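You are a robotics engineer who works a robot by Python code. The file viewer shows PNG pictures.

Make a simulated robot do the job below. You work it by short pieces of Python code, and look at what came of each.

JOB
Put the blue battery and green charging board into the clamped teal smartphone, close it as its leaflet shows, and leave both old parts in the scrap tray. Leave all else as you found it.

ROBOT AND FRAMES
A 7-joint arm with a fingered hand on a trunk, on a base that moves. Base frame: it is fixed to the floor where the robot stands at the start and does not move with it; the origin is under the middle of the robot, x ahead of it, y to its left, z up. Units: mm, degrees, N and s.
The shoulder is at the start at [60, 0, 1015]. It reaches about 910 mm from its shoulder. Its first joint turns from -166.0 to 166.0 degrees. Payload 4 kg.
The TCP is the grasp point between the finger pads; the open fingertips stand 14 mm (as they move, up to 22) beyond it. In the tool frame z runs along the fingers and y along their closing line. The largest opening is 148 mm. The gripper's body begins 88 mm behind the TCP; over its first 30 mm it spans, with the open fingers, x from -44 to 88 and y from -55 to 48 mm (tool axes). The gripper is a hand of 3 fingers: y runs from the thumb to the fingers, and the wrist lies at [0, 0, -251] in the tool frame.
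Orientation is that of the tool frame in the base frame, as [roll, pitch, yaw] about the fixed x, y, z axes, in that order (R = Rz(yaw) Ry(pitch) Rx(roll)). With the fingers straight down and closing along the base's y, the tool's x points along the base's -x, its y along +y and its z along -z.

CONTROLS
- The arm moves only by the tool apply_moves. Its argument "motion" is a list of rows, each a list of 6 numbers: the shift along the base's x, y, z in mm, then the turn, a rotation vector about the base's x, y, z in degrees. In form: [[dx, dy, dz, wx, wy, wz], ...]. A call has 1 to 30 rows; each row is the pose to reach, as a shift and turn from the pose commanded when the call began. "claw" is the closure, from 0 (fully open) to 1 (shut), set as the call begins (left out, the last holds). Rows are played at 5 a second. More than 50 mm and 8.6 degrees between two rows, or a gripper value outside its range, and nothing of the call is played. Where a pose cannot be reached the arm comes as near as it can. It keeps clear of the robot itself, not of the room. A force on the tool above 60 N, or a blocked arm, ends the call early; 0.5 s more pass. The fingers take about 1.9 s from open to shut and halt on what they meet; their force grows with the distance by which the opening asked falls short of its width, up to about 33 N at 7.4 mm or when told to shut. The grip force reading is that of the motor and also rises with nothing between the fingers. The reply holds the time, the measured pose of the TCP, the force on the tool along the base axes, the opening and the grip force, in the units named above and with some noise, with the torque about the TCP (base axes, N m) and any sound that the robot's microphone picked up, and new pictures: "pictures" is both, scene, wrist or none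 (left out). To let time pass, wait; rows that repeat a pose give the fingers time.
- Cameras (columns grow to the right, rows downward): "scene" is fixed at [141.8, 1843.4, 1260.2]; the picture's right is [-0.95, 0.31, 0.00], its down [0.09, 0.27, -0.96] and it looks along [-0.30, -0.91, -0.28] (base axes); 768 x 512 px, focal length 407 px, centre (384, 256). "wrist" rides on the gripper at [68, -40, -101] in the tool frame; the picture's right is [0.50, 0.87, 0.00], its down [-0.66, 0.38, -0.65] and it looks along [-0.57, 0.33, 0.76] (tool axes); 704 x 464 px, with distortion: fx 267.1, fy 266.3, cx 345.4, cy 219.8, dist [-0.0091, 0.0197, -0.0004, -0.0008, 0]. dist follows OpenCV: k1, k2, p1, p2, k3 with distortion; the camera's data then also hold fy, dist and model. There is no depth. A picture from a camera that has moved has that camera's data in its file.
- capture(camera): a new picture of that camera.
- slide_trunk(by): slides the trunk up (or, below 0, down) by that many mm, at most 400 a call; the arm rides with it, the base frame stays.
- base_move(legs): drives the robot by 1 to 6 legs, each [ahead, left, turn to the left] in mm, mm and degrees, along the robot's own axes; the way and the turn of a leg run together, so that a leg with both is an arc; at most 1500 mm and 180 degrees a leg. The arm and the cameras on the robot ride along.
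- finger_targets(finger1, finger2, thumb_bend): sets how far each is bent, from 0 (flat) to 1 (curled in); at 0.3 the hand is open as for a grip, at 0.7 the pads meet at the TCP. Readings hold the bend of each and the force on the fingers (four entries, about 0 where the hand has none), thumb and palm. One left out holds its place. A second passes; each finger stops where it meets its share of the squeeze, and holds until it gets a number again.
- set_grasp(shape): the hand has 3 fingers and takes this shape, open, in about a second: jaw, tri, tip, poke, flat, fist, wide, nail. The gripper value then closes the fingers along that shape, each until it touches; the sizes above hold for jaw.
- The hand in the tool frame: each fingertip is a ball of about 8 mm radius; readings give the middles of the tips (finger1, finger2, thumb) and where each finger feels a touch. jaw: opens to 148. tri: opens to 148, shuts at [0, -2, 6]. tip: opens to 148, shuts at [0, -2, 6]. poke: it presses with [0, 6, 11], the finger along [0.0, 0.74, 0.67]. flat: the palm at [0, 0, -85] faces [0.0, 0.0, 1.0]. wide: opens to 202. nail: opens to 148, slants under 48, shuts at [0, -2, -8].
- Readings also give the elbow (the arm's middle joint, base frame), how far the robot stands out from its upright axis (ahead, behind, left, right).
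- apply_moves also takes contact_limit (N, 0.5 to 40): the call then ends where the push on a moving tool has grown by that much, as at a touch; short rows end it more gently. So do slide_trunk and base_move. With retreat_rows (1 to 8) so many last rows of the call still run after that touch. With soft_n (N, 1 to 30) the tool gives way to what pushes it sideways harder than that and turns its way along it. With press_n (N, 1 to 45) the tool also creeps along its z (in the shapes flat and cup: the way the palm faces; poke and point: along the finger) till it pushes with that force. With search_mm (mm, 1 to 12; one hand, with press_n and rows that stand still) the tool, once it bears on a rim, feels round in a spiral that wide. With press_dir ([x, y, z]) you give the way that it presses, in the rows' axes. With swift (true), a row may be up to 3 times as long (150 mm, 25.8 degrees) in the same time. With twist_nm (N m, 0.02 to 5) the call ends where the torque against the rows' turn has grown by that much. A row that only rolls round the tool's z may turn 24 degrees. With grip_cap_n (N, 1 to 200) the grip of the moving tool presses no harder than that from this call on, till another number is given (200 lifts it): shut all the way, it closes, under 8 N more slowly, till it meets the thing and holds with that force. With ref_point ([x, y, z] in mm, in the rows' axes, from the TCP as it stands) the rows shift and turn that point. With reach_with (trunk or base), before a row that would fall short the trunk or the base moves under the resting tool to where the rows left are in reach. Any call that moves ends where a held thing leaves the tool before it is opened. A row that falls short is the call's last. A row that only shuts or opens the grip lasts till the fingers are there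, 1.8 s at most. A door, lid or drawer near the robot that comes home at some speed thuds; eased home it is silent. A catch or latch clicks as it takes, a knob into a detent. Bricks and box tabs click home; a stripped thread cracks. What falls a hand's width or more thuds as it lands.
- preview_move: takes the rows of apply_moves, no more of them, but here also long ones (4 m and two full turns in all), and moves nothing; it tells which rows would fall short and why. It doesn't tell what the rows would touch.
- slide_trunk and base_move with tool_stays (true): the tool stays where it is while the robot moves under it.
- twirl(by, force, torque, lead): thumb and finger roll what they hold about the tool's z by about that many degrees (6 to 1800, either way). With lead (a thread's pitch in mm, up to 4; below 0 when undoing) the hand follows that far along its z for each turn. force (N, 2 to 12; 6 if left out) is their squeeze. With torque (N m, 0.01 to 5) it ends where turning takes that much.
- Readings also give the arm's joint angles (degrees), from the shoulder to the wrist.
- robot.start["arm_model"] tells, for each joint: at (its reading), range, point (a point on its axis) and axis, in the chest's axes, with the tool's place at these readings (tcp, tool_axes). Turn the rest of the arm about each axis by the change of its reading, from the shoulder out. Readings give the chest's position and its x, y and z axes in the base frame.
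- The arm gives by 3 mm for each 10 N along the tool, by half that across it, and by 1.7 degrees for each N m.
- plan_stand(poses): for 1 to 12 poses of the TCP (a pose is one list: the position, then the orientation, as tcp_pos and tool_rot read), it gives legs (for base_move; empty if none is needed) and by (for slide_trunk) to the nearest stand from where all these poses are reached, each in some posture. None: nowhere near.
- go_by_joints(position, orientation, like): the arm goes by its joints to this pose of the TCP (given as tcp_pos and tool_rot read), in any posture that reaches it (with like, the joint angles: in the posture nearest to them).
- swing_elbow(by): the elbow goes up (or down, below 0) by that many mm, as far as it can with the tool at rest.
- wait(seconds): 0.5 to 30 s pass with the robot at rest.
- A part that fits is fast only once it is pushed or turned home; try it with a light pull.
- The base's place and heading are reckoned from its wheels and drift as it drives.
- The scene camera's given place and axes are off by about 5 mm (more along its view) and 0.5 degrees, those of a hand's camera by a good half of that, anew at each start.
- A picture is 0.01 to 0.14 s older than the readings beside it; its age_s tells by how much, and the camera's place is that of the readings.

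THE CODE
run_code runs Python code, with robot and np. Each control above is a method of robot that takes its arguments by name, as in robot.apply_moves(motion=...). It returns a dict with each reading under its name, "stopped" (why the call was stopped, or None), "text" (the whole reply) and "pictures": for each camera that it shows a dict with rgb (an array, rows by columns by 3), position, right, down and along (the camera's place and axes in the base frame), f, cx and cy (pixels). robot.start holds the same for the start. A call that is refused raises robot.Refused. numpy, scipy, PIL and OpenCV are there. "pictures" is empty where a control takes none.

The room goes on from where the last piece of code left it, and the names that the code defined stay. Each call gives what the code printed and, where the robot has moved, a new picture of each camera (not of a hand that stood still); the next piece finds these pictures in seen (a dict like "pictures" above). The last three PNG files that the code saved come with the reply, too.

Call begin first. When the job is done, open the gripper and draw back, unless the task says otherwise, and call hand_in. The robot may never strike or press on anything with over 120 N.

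Request:
begin()

```text
The code runs in /workdir/runs/start0.
time_s: 0.0
tcp_pos: [237.5, -217.9, 1043.4]
tool_rot: [179.9, 0.0, -179.9]
contact_force: [-0.2, 0.2, 0.3]
wrist_torque: [0.01, -0.02, 0.0]
finger_gap: 147.6
grip_force: 0.0
shape: jaw
bend: [0.3, 0.3, 0.3]
finger forces: [0.0, 0.1, 0.0, 0.0, 0.1, 0.1]
fingertips: [[70.8, 40.7, 5.5], [-70.2, 41.4, 6.8], [0.2, -82.0, 5.8]]
joint angles: [11.4, -15.5, -32.4, 119.0, -8.5, 74.3, -130.5]
elbow: [-6.6, -6.2, 1346.5]
trunk travel left (down, up): [-450.0, 140.0]
robot x, y, heading: [-1.4, 0.5, -0.0]
stands out: [321.0, 285.0, 329.0, 311.0]
chest position: [0.1, 0.3, 1014.2]
chest axes: [[1.0, 0.0, 0.0], [0.0, 1.0, 0.0], [0.0, 0.0, 1.0]]
at 0 s; pictures: scene, wrist
```

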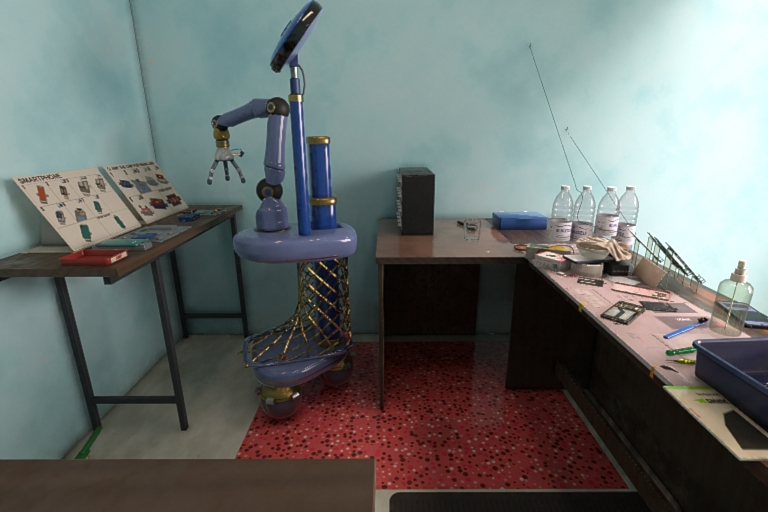

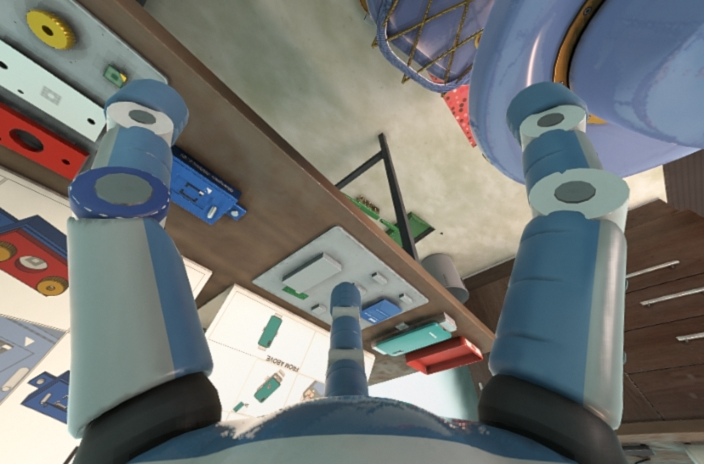

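```python
import numpy as np, cv2
from PIL import Image
s=robot.start
for k,v in s.items():
    if k not in('pictures','text'): print(k,v)
for c,p in s['pictures'].items():
    print(c,{k:v for k,v in p.items() if k!='rgb'})
im=s['pictures']['scene']['rgb']
Image.fromarray(im[140:300,0:260]).resize((1300,800),Image.LANCZOS).save('a.png')
Image.fromarray(s['pictures']['wrist']['rgb']).resize((1408,928),Image.LANCZOS).save('b.png')
```

```text
stopped None
time_s 0.0
tcp_pos [237.5, -217.9, 1043.4]
tool_rot [179.9, 0.0, -179.9]
contact_force [-0.2, 0.2, 0.3]
wrist_torque [0.01, -0.02, 0.0]
finger_gap 147.6
grip_force 0.0
shape jaw
bend [0.3, 0.3, 0.3]
finger forces [0.0, 0.1, 0.0, 0.0, 0.1, 0.1]
fingertips [[70.8, 40.7, 5.5], [-70.2, 41.4, 6.8], [0.2, -82.0, 5.8]]
joint angles [11.4, -15.5, -32.4, 119.0, -8.5, 74.3, -130.5]
elbow [-6.6, -6.2, 1346.5]
trunk travel left (down, up) [-450.0, 140.0]
robot x, y, heading [-1.4, 0.5, -0.0]
stands out [321.0, 285.0, 329.0, 311.0]
chest position [0.1, 0.3, 1014.2]
chest axes [[1.0, 0.0, 0.0], [0.0, 1.0, 0.0], [0.0, 0.0, 1.0]]
arm_model {'at': [11.38, -15.48, -32.37, 119.02, -8.54, 74.31, -130.48], 'range': [[-164.0, 164.0], [-84.0, 118.0], [-147.0, 147.0], [2.0, 147.0], [-164.0, 164.0], [-115.0, 115.0], [-172.0, 172.0]], 'point': [[60.0, 0.0, -161.7], [60.0, 0.0, 0.2], [33.6, 5.3, 97.5], [-2.8, -7.3, 332.8], [76.9, -82.5, 339.6], [238.0, -219.9, 280.1], [238.0, -219.9, 210.1]], 'axis': [[0.0, 0.0, -1.0], [0.1974, 0.9803, 0.0], [-0.2617, 0.0527, 0.9637], [0.6726, 0.7261, 0.1429], [0.7323, -0.625, -0.2704], [0.6492, 0.7606, 0.0], [0.0, 0.0, -1.0]], 'slides': [False, False, False, False, False, False, False], 'tcp': [238.0, -219.9, 29.4], 'tool_axes': [[-1.0, 0.0001, 0.0], [0.0001, 1.0, 0.0], [0.0, 0.0, -1.0]]}
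scene {'position': array([ 141.8, 1843.4, 1260.2]), 'right': array([-0.9503,  0.3113,  0.    ]), 'down': array([ 0.0877,  0.2678, -0.9595]), 'along': array([-0.2987, -0.9118, -0.2818]), 'f': 407.3, 'cx': 384.0, 'cy': 256.0, 'age_s': 0.076}
wrist {'position': array([ 169.1, -259.9, 1144.2]), 'right': array([-4.998e-01,  8.661e-01, -1.000e-04]), 'down': array([0.6559, 0.3786, 0.653 ]), 'along': array([ 0.5656,  0.3264, -0.7574]), 'f': 267.1, 'cx': 345.4, 'cy': 219.8, 'fy': 266.3, 'dist': array([-0.0091,  0.0197, -0.0004, -0.0008,  0.    ]), 'model': 'radial', 'age_s': 0.039}
at 0 s; pictures: a.png, b.png
```

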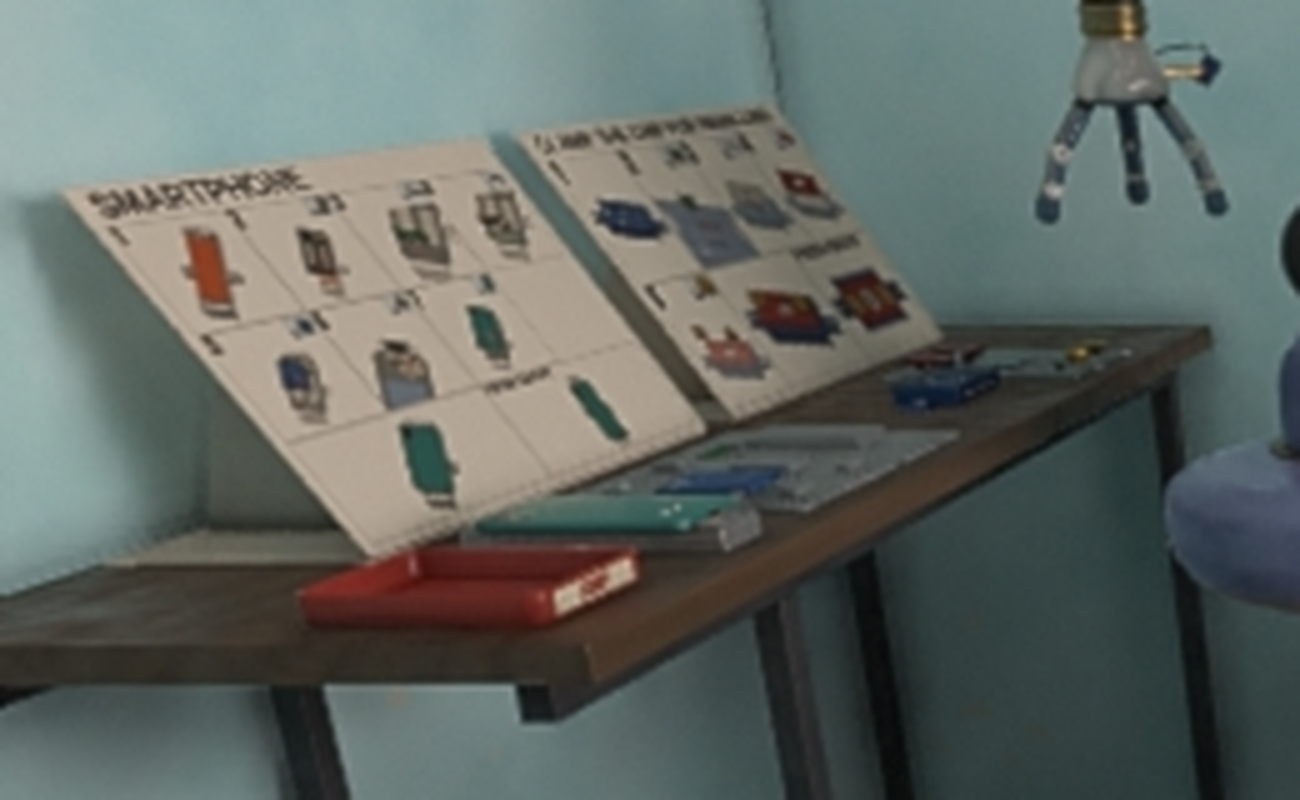

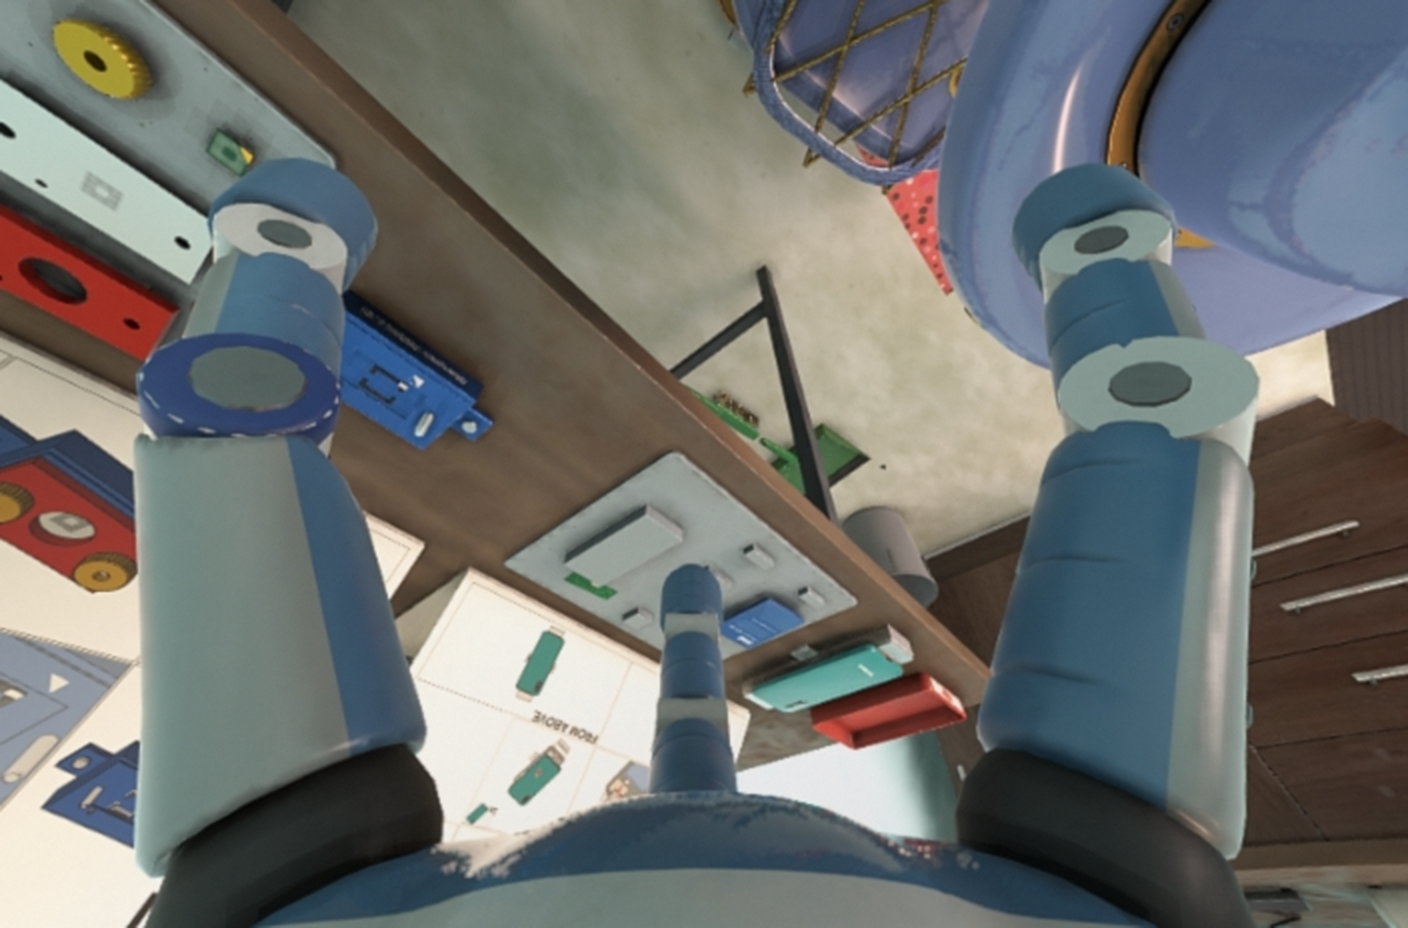

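```python
from scipy.spatial.transform import Rotation as Rot
np.set_printoptions(precision=2,suppress=True,linewidth=150)
def Kd(p):
    K=np.array([[p['f'],0,p['cx']],[0,p.get('fy',p['f']),p['cy']],[0,0,1.]])
    return K,np.array(p.get('dist',np.zeros(5)),float)
def camR(p): return np.array([p['right'],p['down'],p['along']],float).T
def ray(p,u,v):
    K,d=Kd(p)
    x=cv2.undistortPoints(np.array([[[u,v]]],float),K,d)[0,0]
    r=camR(p)@np.array([x[0],x[1],1.]); return np.array(p['position'],float),r/np.linalg.norm(r)
def onz(p,u,v,z):
    o,r=ray(p,u,v); return o+r*(z-o[2])/r[2]
def tri(obs):
    A=np.zeros((3,3));b=np.zeros(3);rs=[ray(*o) for o in obs]
    for o,r in rs:
        M=np.eye(3)-np.outer(r,r);A+=M;b+=M@o
    X=np.linalg.solve(A,b)
    return X,[round(float(np.linalg.norm(np.cross(X-o,r))),2) for o,r in rs]
def proj(p,X):
    K,d=Kd(p);X=np.atleast_2d(np.array(X,float))
    Xc=(X-p['position'])@camR(p)
    x=Xc[:,0]/Xc[:,2];y=Xc[:,1]/Xc[:,2];r2=x*x+y*y
    k=1+d[0]*r2+d[1]*r2*r2+d[4]*r2**3
    xd=x*k+2*d[2]*x*y+d[3]*(r2+2*x*x);yd=y*k+d[2]*(r2+2*y*y)+2*d[3]*x*y
    return np.stack([K[0,0]*xd+K[0,2],K[1,1]*yd+K[1,2]],1)
S=s['pictures']['scene'];W=s['pictures']['wrist']
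def a2s(x,y): return (x/5-.4,140+y/5-.4)
for n,a,b in [('tray near-left top',(548,592),(966,715)),('tray near-right top',(640,548),(925,674)),('tray far-left',(300,592),(853,748)),('mat near right',(958,432),(676,451)),('mat near left',(805,513),(858,603)),('leaflet bottom right',(708,430),(470,568)),('leaflet bottom left',(370,556),(750,712)),('table corner',(590,648),(995,685))]:
    print(n,tri([(S,*a2s(*a)),(W,b[0]/2,b[1]/2)]))
```

```text
tray near-left top (array([590.62, 366.14, 877.78]), [5.69, 5.69])
tray near-right top (array([557.52, 263.59, 872.72]), [12.56, 12.56])
tray far-left (array([741.74, 320.87, 877.98]), [6.31, 6.31])
mat near right (array([ 401.48, -141.88,  866.5 ]), [8.35, 8.35])
mat near left (array([487.4 , 108.6 , 860.49]), [4.85, 4.85])
leaflet bottom right (array([ 622.22, -231.39,  862.52]), [8.74, 8.74])
leaflet bottom left (array([756.14, 164.86, 860.16]), [8.35, 8.35])
table corner (array([561.49, 401.09, 846.65]), [7.48, 7.48])
at 0 s; pictures: none, as the robot has not moved
```

```python
import pickle,os
def Rof(rpy): return Rot.from_euler('xyz',rpy,degrees=True).as_matrix()
def rpyof(R): return Rot.from_matrix(R).as_euler('xyz',degrees=True)
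def Rz(a): return Rot.from_euler('z',a,degrees=True).as_matrix()
def Rv(v): return Rot.from_rotvec(np.array(v,float),degrees=True).as_matrix()
R0=np.diag([-1.,1,-1])
def Rdown(a): return Rz(a)@R0
ST={'p':np.array([238.,-219.6,1043.6]),'R':R0.copy(),'r':s}
def brief(r,full=False):
    print('t',r['time_s'],'tcp',r['tcp_pos'],r['tool_rot'],'F',r['contact_force'],'gap',r['finger_gap'],'gf',r['grip_force'],'stop',r['stopped'])
    if full: print(r['text'])
def sync(r):
    ST['p']=np.array(r['tcp_pos'],float);ST['R']=Rof(r['tool_rot']);ST['r']=r
def rows_to(p,R,step=30,astep=6,p0=None,R0_=None):
    dp=np.array(p,float)-ST['p'];w=Rot.from_matrix(R@ST['R'].T).as_rotvec(degrees=True)
    n=max(1,int(np.ceil(max(np.linalg.norm(dp)/step,np.linalg.norm(w)/astep))))
    return [list(np.r_[dp,w]*(i+1)/n) for i in range(n)]
def go(p=None,R=None,step=30,astep=6,hold=0,quiet=False,**kw):
    p=ST['p'].copy() if p is None else np.array(p,float);R=ST['R'].copy() if R is None else R
    while True:
        rows=rows_to(p,R,step,astep)
        last=len(rows)+hold<=30
        if last: rows=rows+[rows[-1]]*hold
        else: rows=rows[:min(len(rows)-1,30)] if len(rows)>1 else rows
        r=robot.apply_moves(motion=[[float(x) for x in q] for q in rows],**kw)
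        ST['r']=r
        if r['stopped']:
            sync(r);brief(r,True);return r
        ST['p']=ST['p']+np.array(rows[-1][:3]);ST['R']=Rv(rows[-1][3:])@ST['R']
        if last: break
    if not quiet: brief(r)
    return r
PIC={}
def cap(name=None,cam='wrist'):
    r=robot.capture(camera=cam);p=r['pictures'][cam]
    p=dict(p);p['tcp']=r.get('tcp_pos');p['rot']=r.get('tool_rot');p['tips']=r.get('fingertips')
    if name: PIC[name]=p
    return p
def show(p,fn='a.png',box=None,sc=2,rot=False):
    im=p['rgb'] if isinstance(p,dict) else p
    if box: im=im[box[1]:box[3],box[0]:box[2]]
    im=cv2.resize(np.ascontiguousarray(im),None,fx=sc,fy=sc,interpolation=cv2.INTER_CUBIC)
    if rot: im=im[::-1,::-1]
    Image.fromarray(im).save(fn)
print(robot.preview_move(motion=[[330,220,70,0,0,-49]])['text'])
r=go([568,0,1113],Rdown(-49))
print(r['text'])
show(cap('l0'),rot=True)
```

```text
every row is in reach
fingertips at the last pose, as now bent (base frame): [[552.0, 81.0, 1108.0], [645.0, -27.0, 1108.0], [506.0, -54.0, 1108.0]]
t 3.3 tcp [567.8, -1.7, 1111.4] [-179.8, 0.1, 131.1] F [-0.1, -0.2, 0.3] gap 147.6 gf 0.2 stop None
time_s: 3.3
tcp_pos: [567.8, -1.7, 1111.4]
tool_rot: [-179.8, 0.1, 131.1]
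contact_force: [-0.1, -0.2, 0.3]
wrist_torque: [0.01, 0.02, 0.0]
finger_gap: 147.6
grip_force: 0.2
shape: jaw
bend: [0.3, 0.3, 0.3]
finger forces: [0.0, 0.1, 0.0, 0.1, 0.0, 0.0]
fingertips: [[70.8, 40.7, 5.5], [-70.2, 41.4, 6.8], [0.2, -82.0, 5.8]]
joint angles: [-5.8, 28.2, -10.3, 56.4, 4.6, 95.9, -44.0]
elbow: [250.2, 11.3, 1296.0]
joints allow a turn about the tool's z of: [230.0, -140.0]
trunk travel left (down, up): [-450.0, 140.0]
robot x, y, heading: [-1.4, 0.5, -0.0]
stands out: [656.0, 285.0, 329.0, 261.0]
chest position: [0.2, 0.3, 1014.2]
chest axes: [[1.0, 0.0, -0.0001], [0.0, 1.0, 0.0], [0.0001, 0.0, 1.0]]
at 3 s; pictures: scene, wrist, a.png
```

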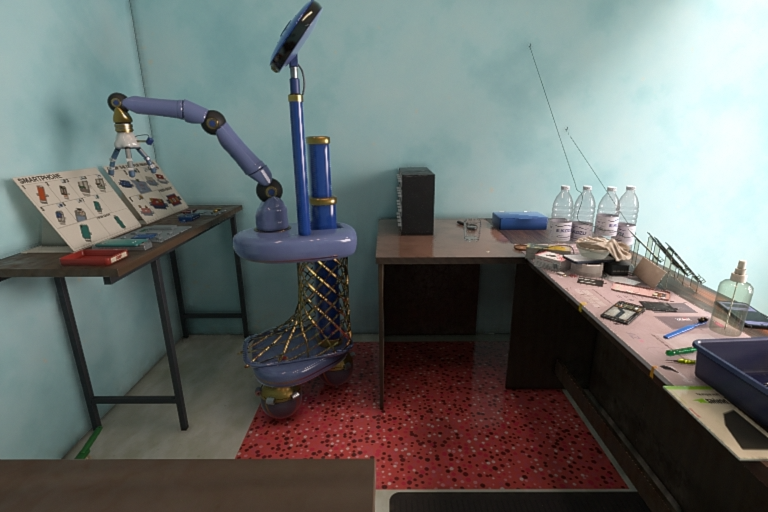

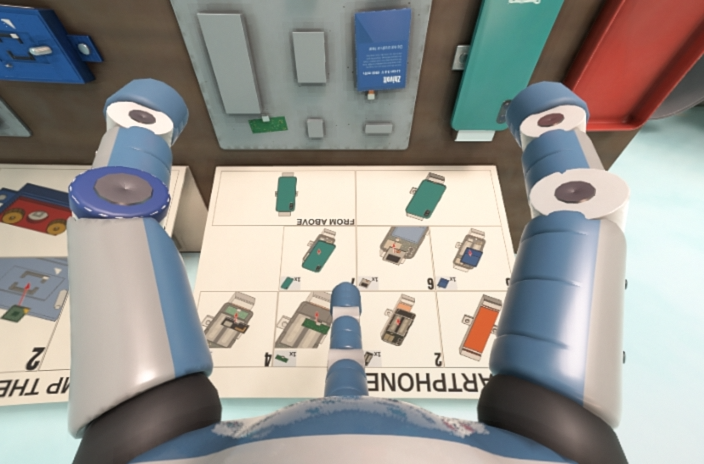

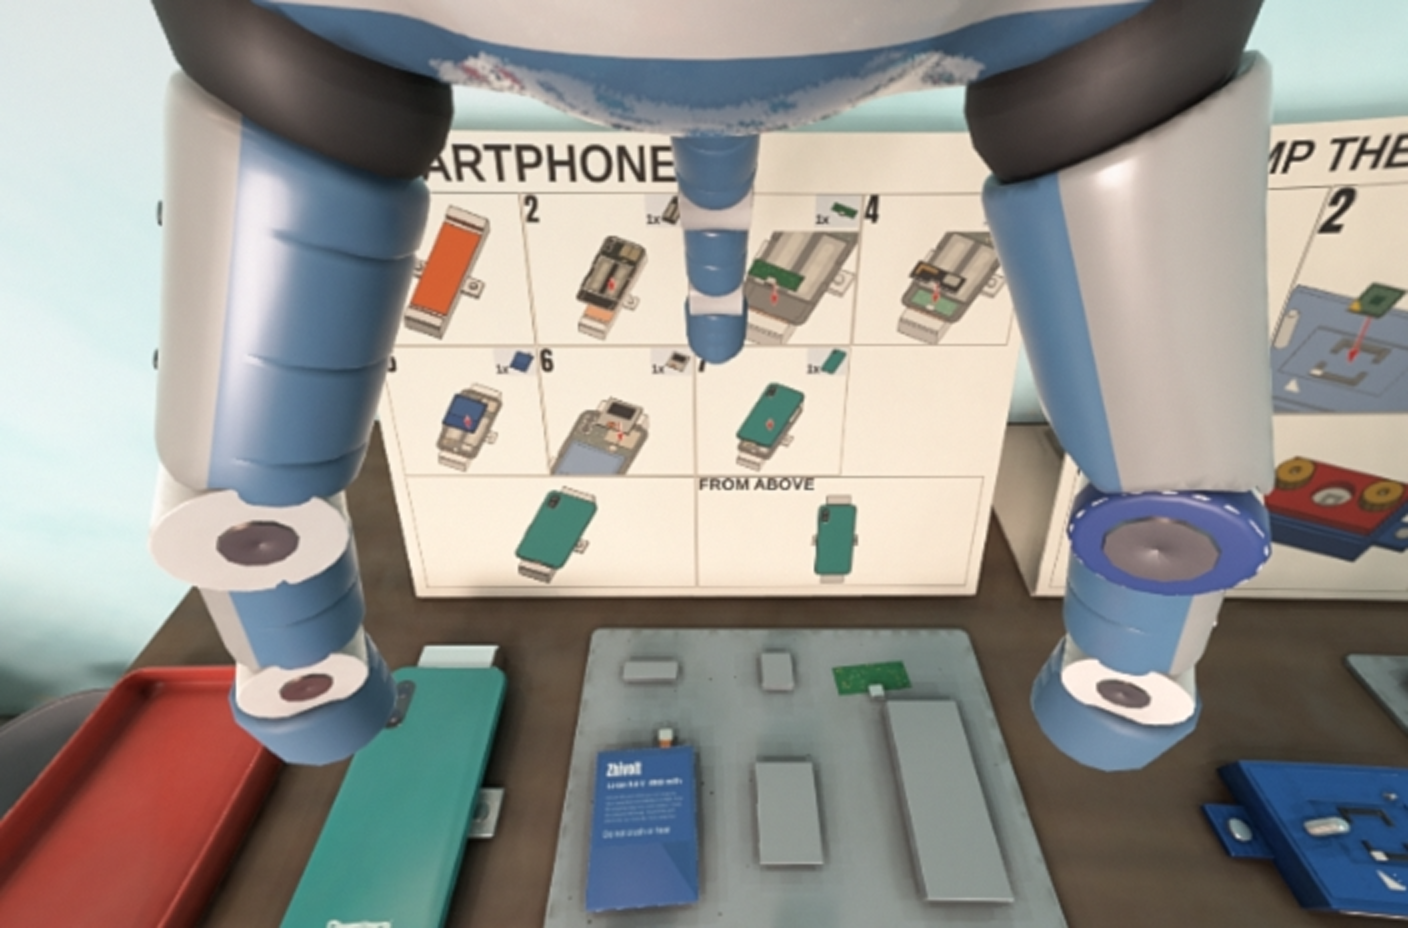

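```python
AZ=-19.
U=Rz(AZ)@[1,0,0];V=Rz(AZ)@[0,1,0];Z=np.array([0,0,1.])
def B(u,v,z): return U*u+V*v+Z*z
def toB(X): X=np.array(X,float);return np.stack([X@U,X@V,X[...,2]],-1)
print(toB(ST['p']))
robot.set_grasp(shape='wide')
go(ST['p']+V*70+U*20-Z*30)
show(cap('l1'),rot=True)
```

```text
[ 537.05  184.92 1113.  ]
t 5.3 tcp [609.4, 57.7, 1081.8] [-179.7, 0.2, 131.2] F [-0.8, 0.1, -0.3] gap 201.6 gf 0.2 stop None
at 5 s; pictures: scene, wrist, a.png
```

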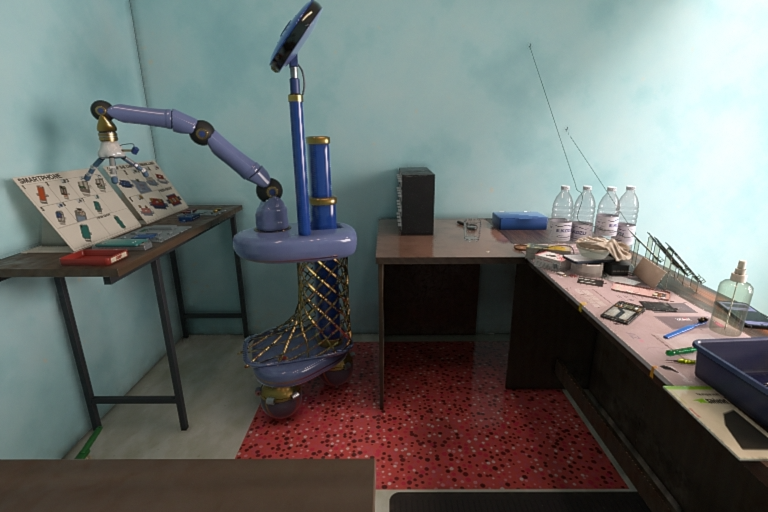

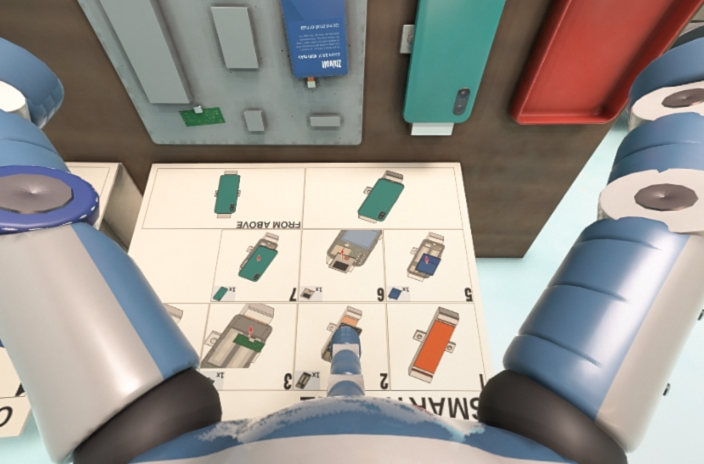

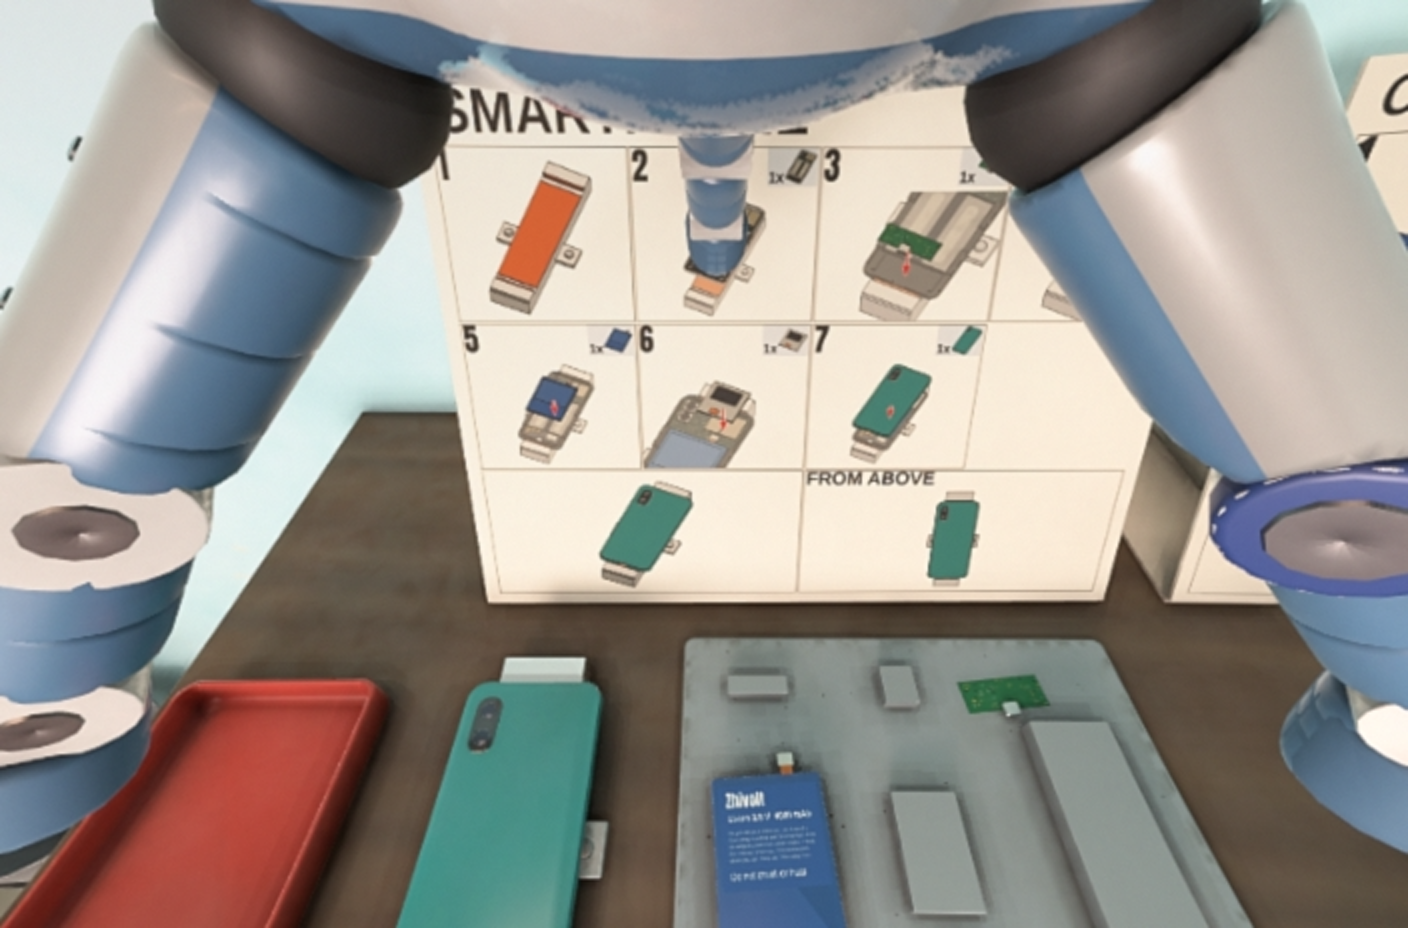

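```python
def unrot(x,y,sc=2): return (703-((x+.5)/sc-.5),463-((y+.5)/sc-.5))
for n,a,b in [('bl',(414,596),(488,602)),('br',(976,595),(1104,600)),('2 top-left',(520,195),(626,148)),('5/6 top',(536,346),(636,322)),('6/7 bot',(697,475),(803,469)),('7 topright',(852,346),(988,322)),('clamp far l',(422,646),(505,658)),('clamp far r',(497,646),(585,658)),('mat fl',(594,630),(688,640)),('batt fl',(598,750),(713,777)),('long rest fl',(888,701),(1028,722)),('board fl',(833,667),(959,682))]:
    X,e=tri([(PIC['l0'],*unrot(*a)),(PIC['l1'],*unrot(*b))]);print(n,toB(X),e)
```

```text
bl [649.6  402.02 865.65] [0.21, 0.21]
br [659.56 -14.13 854.2 ] [0.69, 0.69]
2 top-left [ 792.47  299.87 1086.8 ] [0.79, 0.79]
5/6 top [ 745.92  298.02 1014.1 ] [0.44, 0.44]
6/7 bot [710.58 196.58 930.87] [0.0, 0.0]
7 topright [ 751.24   96.2  1011.95] [0.53, 0.53]
clamp far l [607.33 376.99 875.27] [0.27, 0.27]
clamp far r [612.52 332.42 863.78] [0.21, 0.21]
mat fl [628.55 269.85 855.45] [0.18, 0.18]
batt fl [546.23 253.27 866.44] [0.29, 0.29]
long rest fl [578.41  70.37 857.8 ] [0.06, 0.06]
board fl [601.98 102.54 855.83] [0.14, 0.14]
at 5 s; pictures: none, as the robot has not moved
```

```python
def rect(p,O,ex,ey,w,h,sc,interp=cv2.INTER_CUBIC):
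    xs=(np.arange(int(w*sc))+.5)/sc;ys=(np.arange(int(h*sc))+.5)/sc
    gx,gy=np.meshgrid(xs,ys)
    X=np.array(O)[None]+gx.reshape(-1,1)*np.array(ex)[None]+gy.reshape(-1,1)*np.array(ey)[None]
    uv=proj(p,X).astype(np.float32)
    uv[((X-p['position'])@p['along'])<5]=-10
    return cv2.remap(p['rgb'],uv[:,0].reshape(gx.shape),uv[:,1].reshape(gx.shape),interp)
Lup=U*np.cos(np.radians(60))+Z*np.sin(np.radians(60));Ln=-U*np.sin(np.radians(60))+Z*np.cos(np.radians(60))
L0=B(660,0,853)
def Lp(v,h): return L0+V*v+Lup*h
Rl=Rv(V*-60)@Rdown(-49)
print(Rl[:,2],-Ln)
robot.set_grasp(shape='jaw')
tgt=Lp(150,225+35)+Ln*60
print(toB(tgt))
d=tgt-ST['p'];w=Rot.from_matrix(Rl@ST['R'].T).as_rotvec(degrees=True)
print(robot.preview_move(motion=[list(np.r_[d,w]*k) for k in (.25,.5,.75,1)])['text'])
```

```text
[ 0.82 -0.28 -0.5 ] [ 0.82 -0.28 -0.5 ]
[ 738.04  150.   1108.17]
every row is in reach
fingertips at the last pose, as now bent (base frame): [[756.0, -25.0, 1070.0], [791.0, -114.0, 1178.0], [709.0, -161.0, 1070.0]]
at 6 s; pictures: scene, wrist
```

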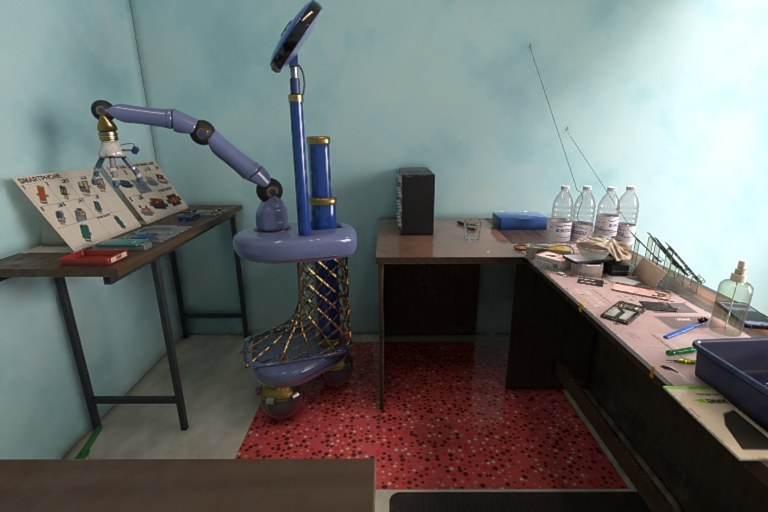

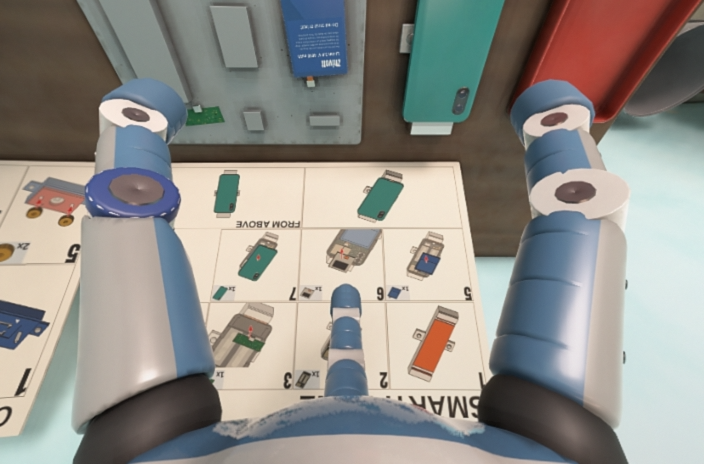

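```python
go(Lp(100,260)+Ln*130,Rl)
go(Lp(100,260)+Ln*50,Rl,contact_limit=3)
p=cap('l2')
Image.fromarray(rect(p,Lp(220,290),-V,-Lup,240,130,6)).save('a.png')
```

```text
t 8.8 tcp [673.7, -127.5, 1143.9] [139.2, 48.3, 112.0] F [0.2, 0.3, 0.6] gap 148.2 gf 0.1 stop None
t 12.5 tcp [738.0, -148.4, 1101.6] [139.3, 48.3, 112.0] F [-0.9, 0.2, 0.0] gap 148.2 gf 0.0 stop None
at 12 s; pictures: scene, wrist, a.png
```

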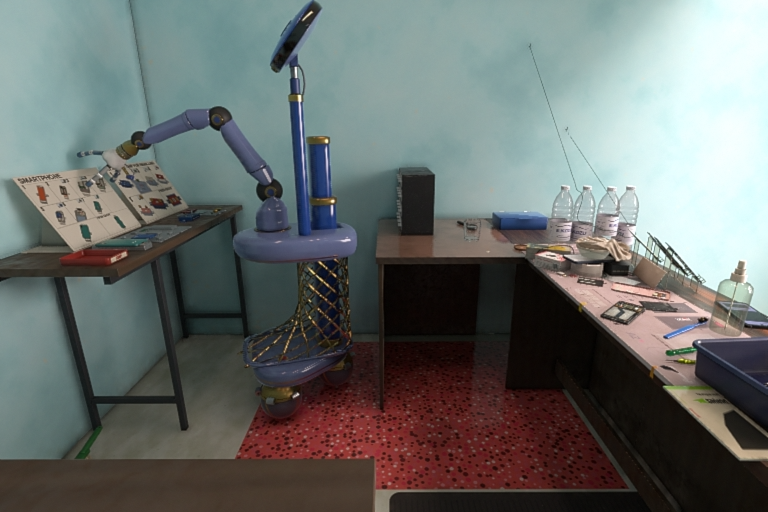

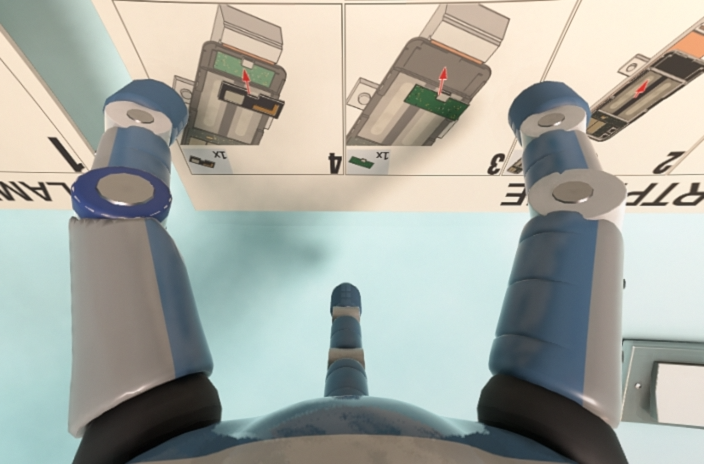

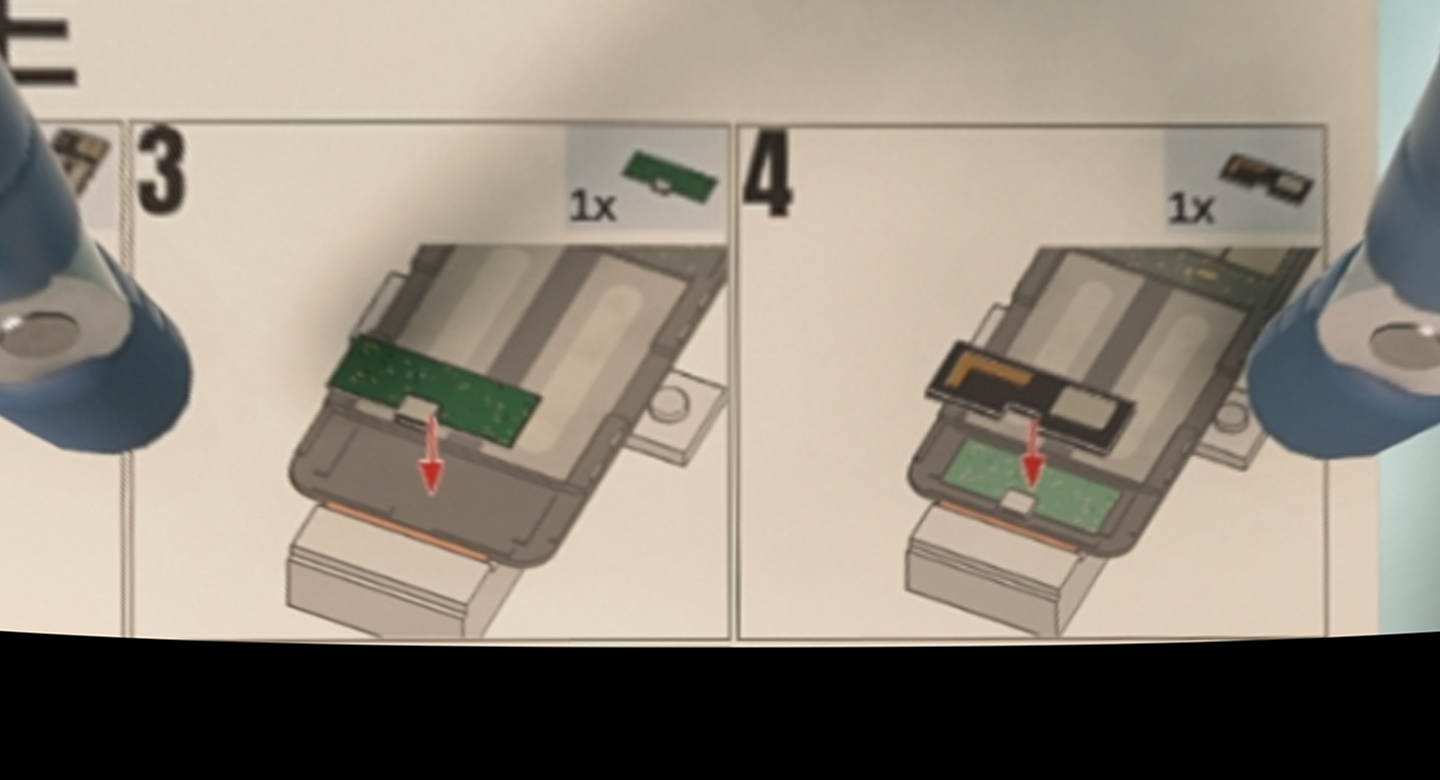

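```python
for nm,v,h,fn in [('l3',300,255,'a.png'),('l4',300,165,'b.png'),('l5',190,165,'c.png')]:
    go(Lp(v,h)+Ln*42,Rl,contact_limit=3)
    p=cap(nm)
    Image.fromarray(rect(p,Lp(v+120,h+25),-V,-Lup,240,120,6)).save(fn)
```

```text
t 20.9 tcp [806.6, 41.1, 1097.1] [139.3, 48.3, 112.0] F [0.0, 0.4, -1.3] gap 148.2 gf 0.1 stop None
t 24.9 tcp [766.5, 54.5, 1017.7] [139.2, 48.3, 111.9] F [-0.4, -0.3, 0.5] gap 148.2 gf 0.1 stop None
t 29.6 tcp [729.6, -50.8, 1018.1] [139.2, 48.3, 111.9] F [-0.1, -1.2, 0.3] gap 148.2 gf 0.1 stop None
at 30 s; pictures: scene, wrist, a.png, b.png, c.png
```

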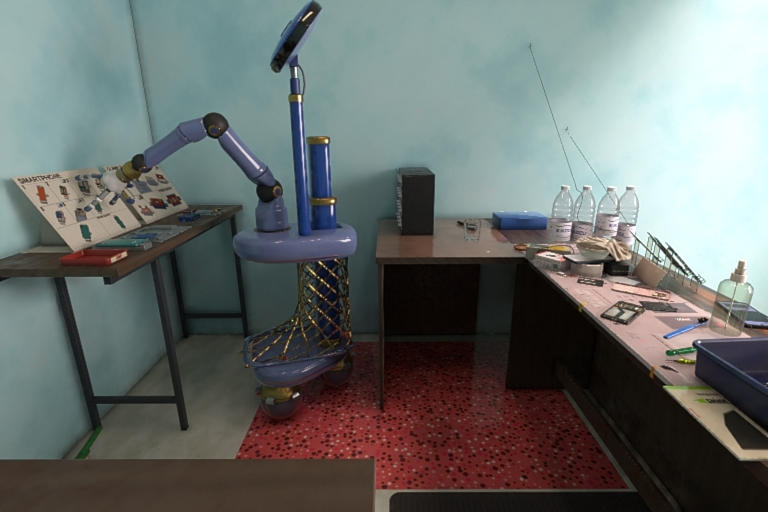

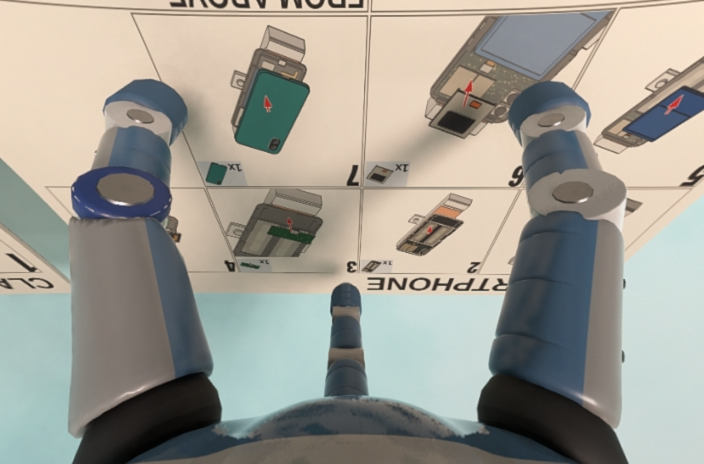

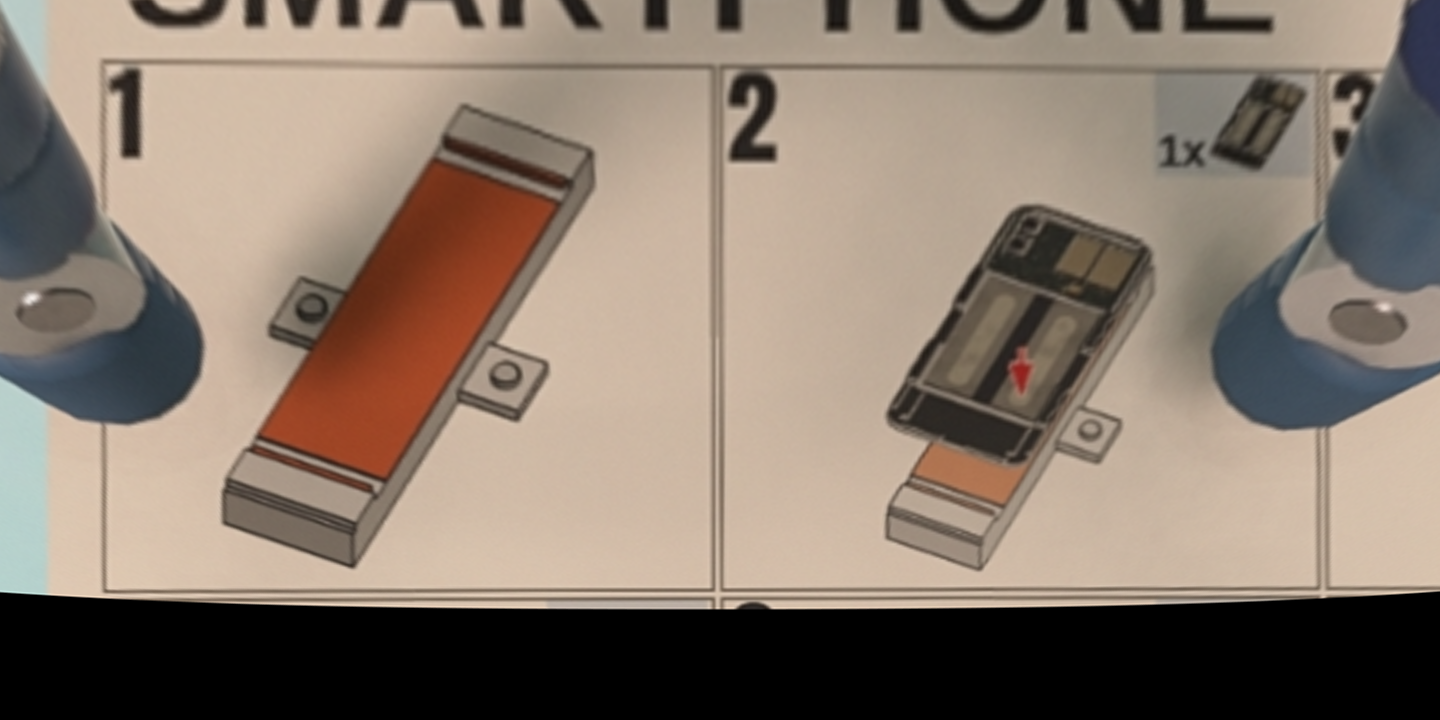

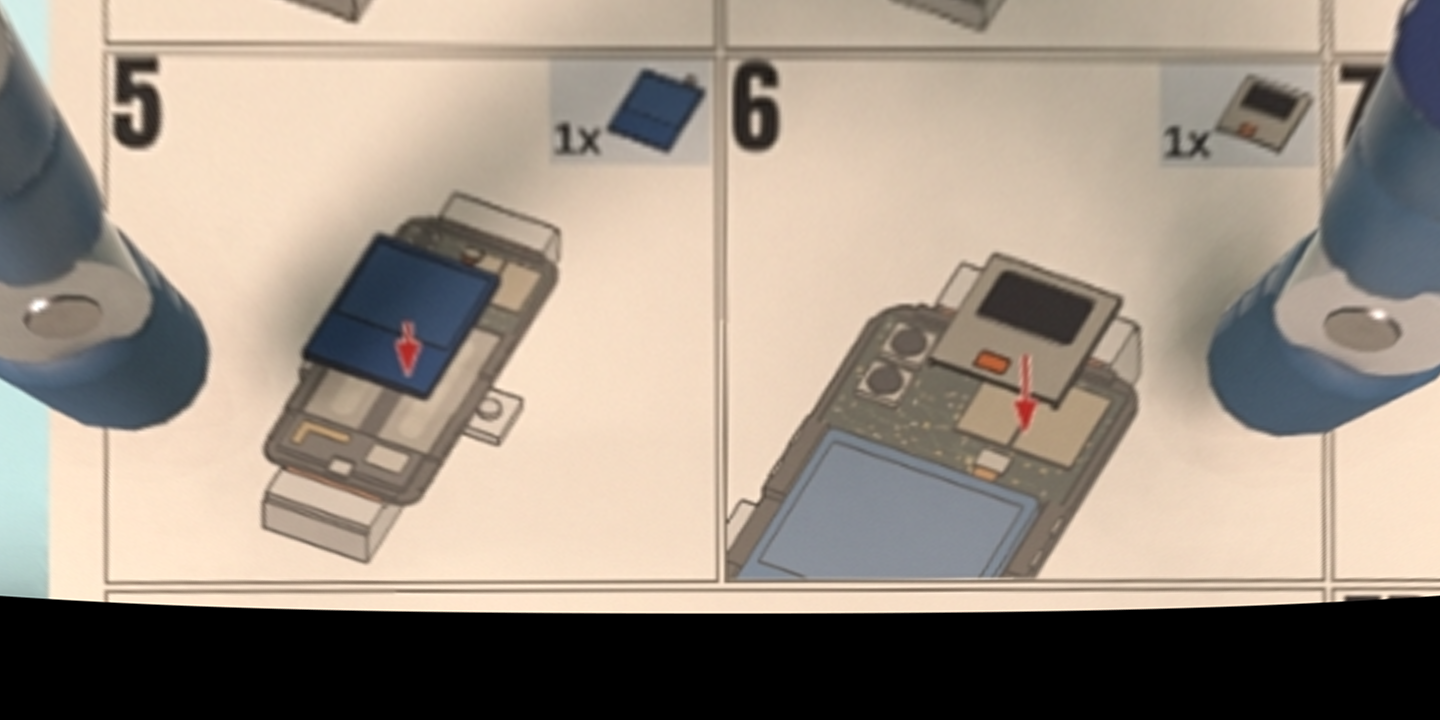

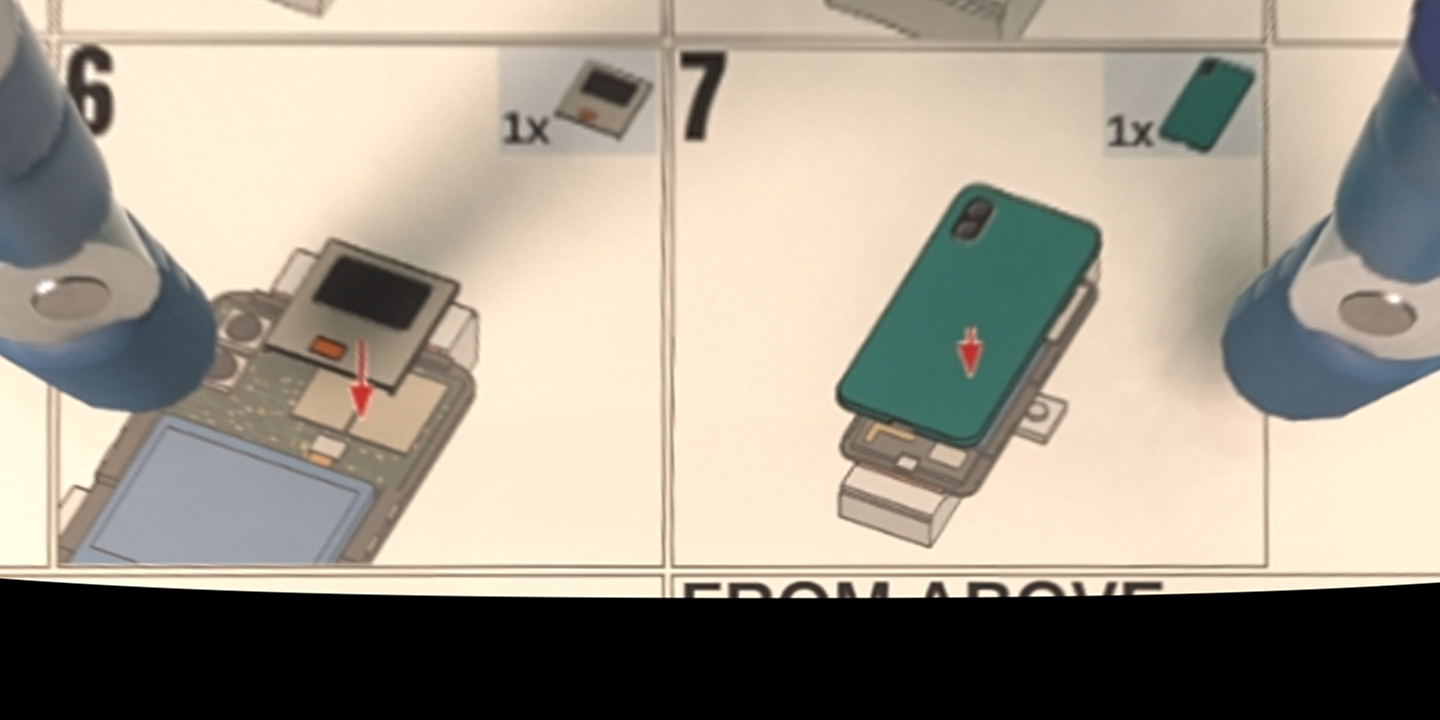

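```python
go(Lp(190,200)+Ln*150,Rl)
Rd=Rdown(-49)
go(B(520,330,1000),Rd)
def top(p,u0,u1,v0,v1,z,sc):
    # image: up=+u, left=+v
    return rect(p,B(u1,v1,z),-V,-U,v1-v0,u1-u0,sc)
def grid(im,u1,v1,sc,st=10,col=(255,255,0)):
    im=np.ascontiguousarray(im).copy();h,w=im.shape[:2]
    for v in range(int(np.floor(v1/st))*st,int(v1-w/sc),-st):
        x=int(round((v1-v)*sc-.5));cv2.line(im,(x,0),(x,8),col,1);cv2.line(im,(x,h-8),(x,h),col,1);cv2.putText(im,str(v),(x-12,20),0,.38,col,1)
    for u in range(int(np.floor(u1/st))*st,int(u1-h/sc),-st):
        y=int(round((u1-u)*sc-.5));cv2.line(im,(0,y),(8,y),col,1);cv2.line(im,(w-8,y),(w,y),col,1);cv2.putText(im,str(u),(10,y+4),0,.38,col,1)
    return im
def stop_(p,u0,u1,v0,v1,z,sc,fn='a.png',st=10):
    im=grid(top(p,u0,u1,v0,v1,z,sc),u1,v1,sc,st)
    if fn: Image.fromarray(im).save(fn)
    return im
go(B(470,350,960),Rd,hold=2)
p=cap('t0');stop_(p,380,660,230,560,870,4,'a.png',20)
go(B(470,160,960),Rd,hold=2)
p=cap('t1');stop_(p,380,660,0,330,860,4,'b.png',20)
```

```text
t 30.9 tcp [657.6, -26.3, 1099.6] [139.3, 48.3, 112.0] F [0.5, -0.8, -0.2] gap 148.2 gf 0.2 stop None
t 33.3 tcp [599.8, 142.8, 998.7] [-179.9, 0.2, 130.6] F [-0.3, -0.1, 0.4] gap 148.2 gf 0.0 stop None
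t 34.4 tcp [558.6, 179.6, 958.4] [180.0, 0.2, 130.6] F [0.1, 0.8, -0.1] gap 148.2 gf 0.2 stop None
t 36.3 tcp [494.9, -1.5, 960.6] [-180.0, 0.1, 130.9] F [-0.4, -0.1, -1.1] gap 148.2 gf 0.1 stop None
at 36 s; pictures: scene, wrist, a.png, b.png
```

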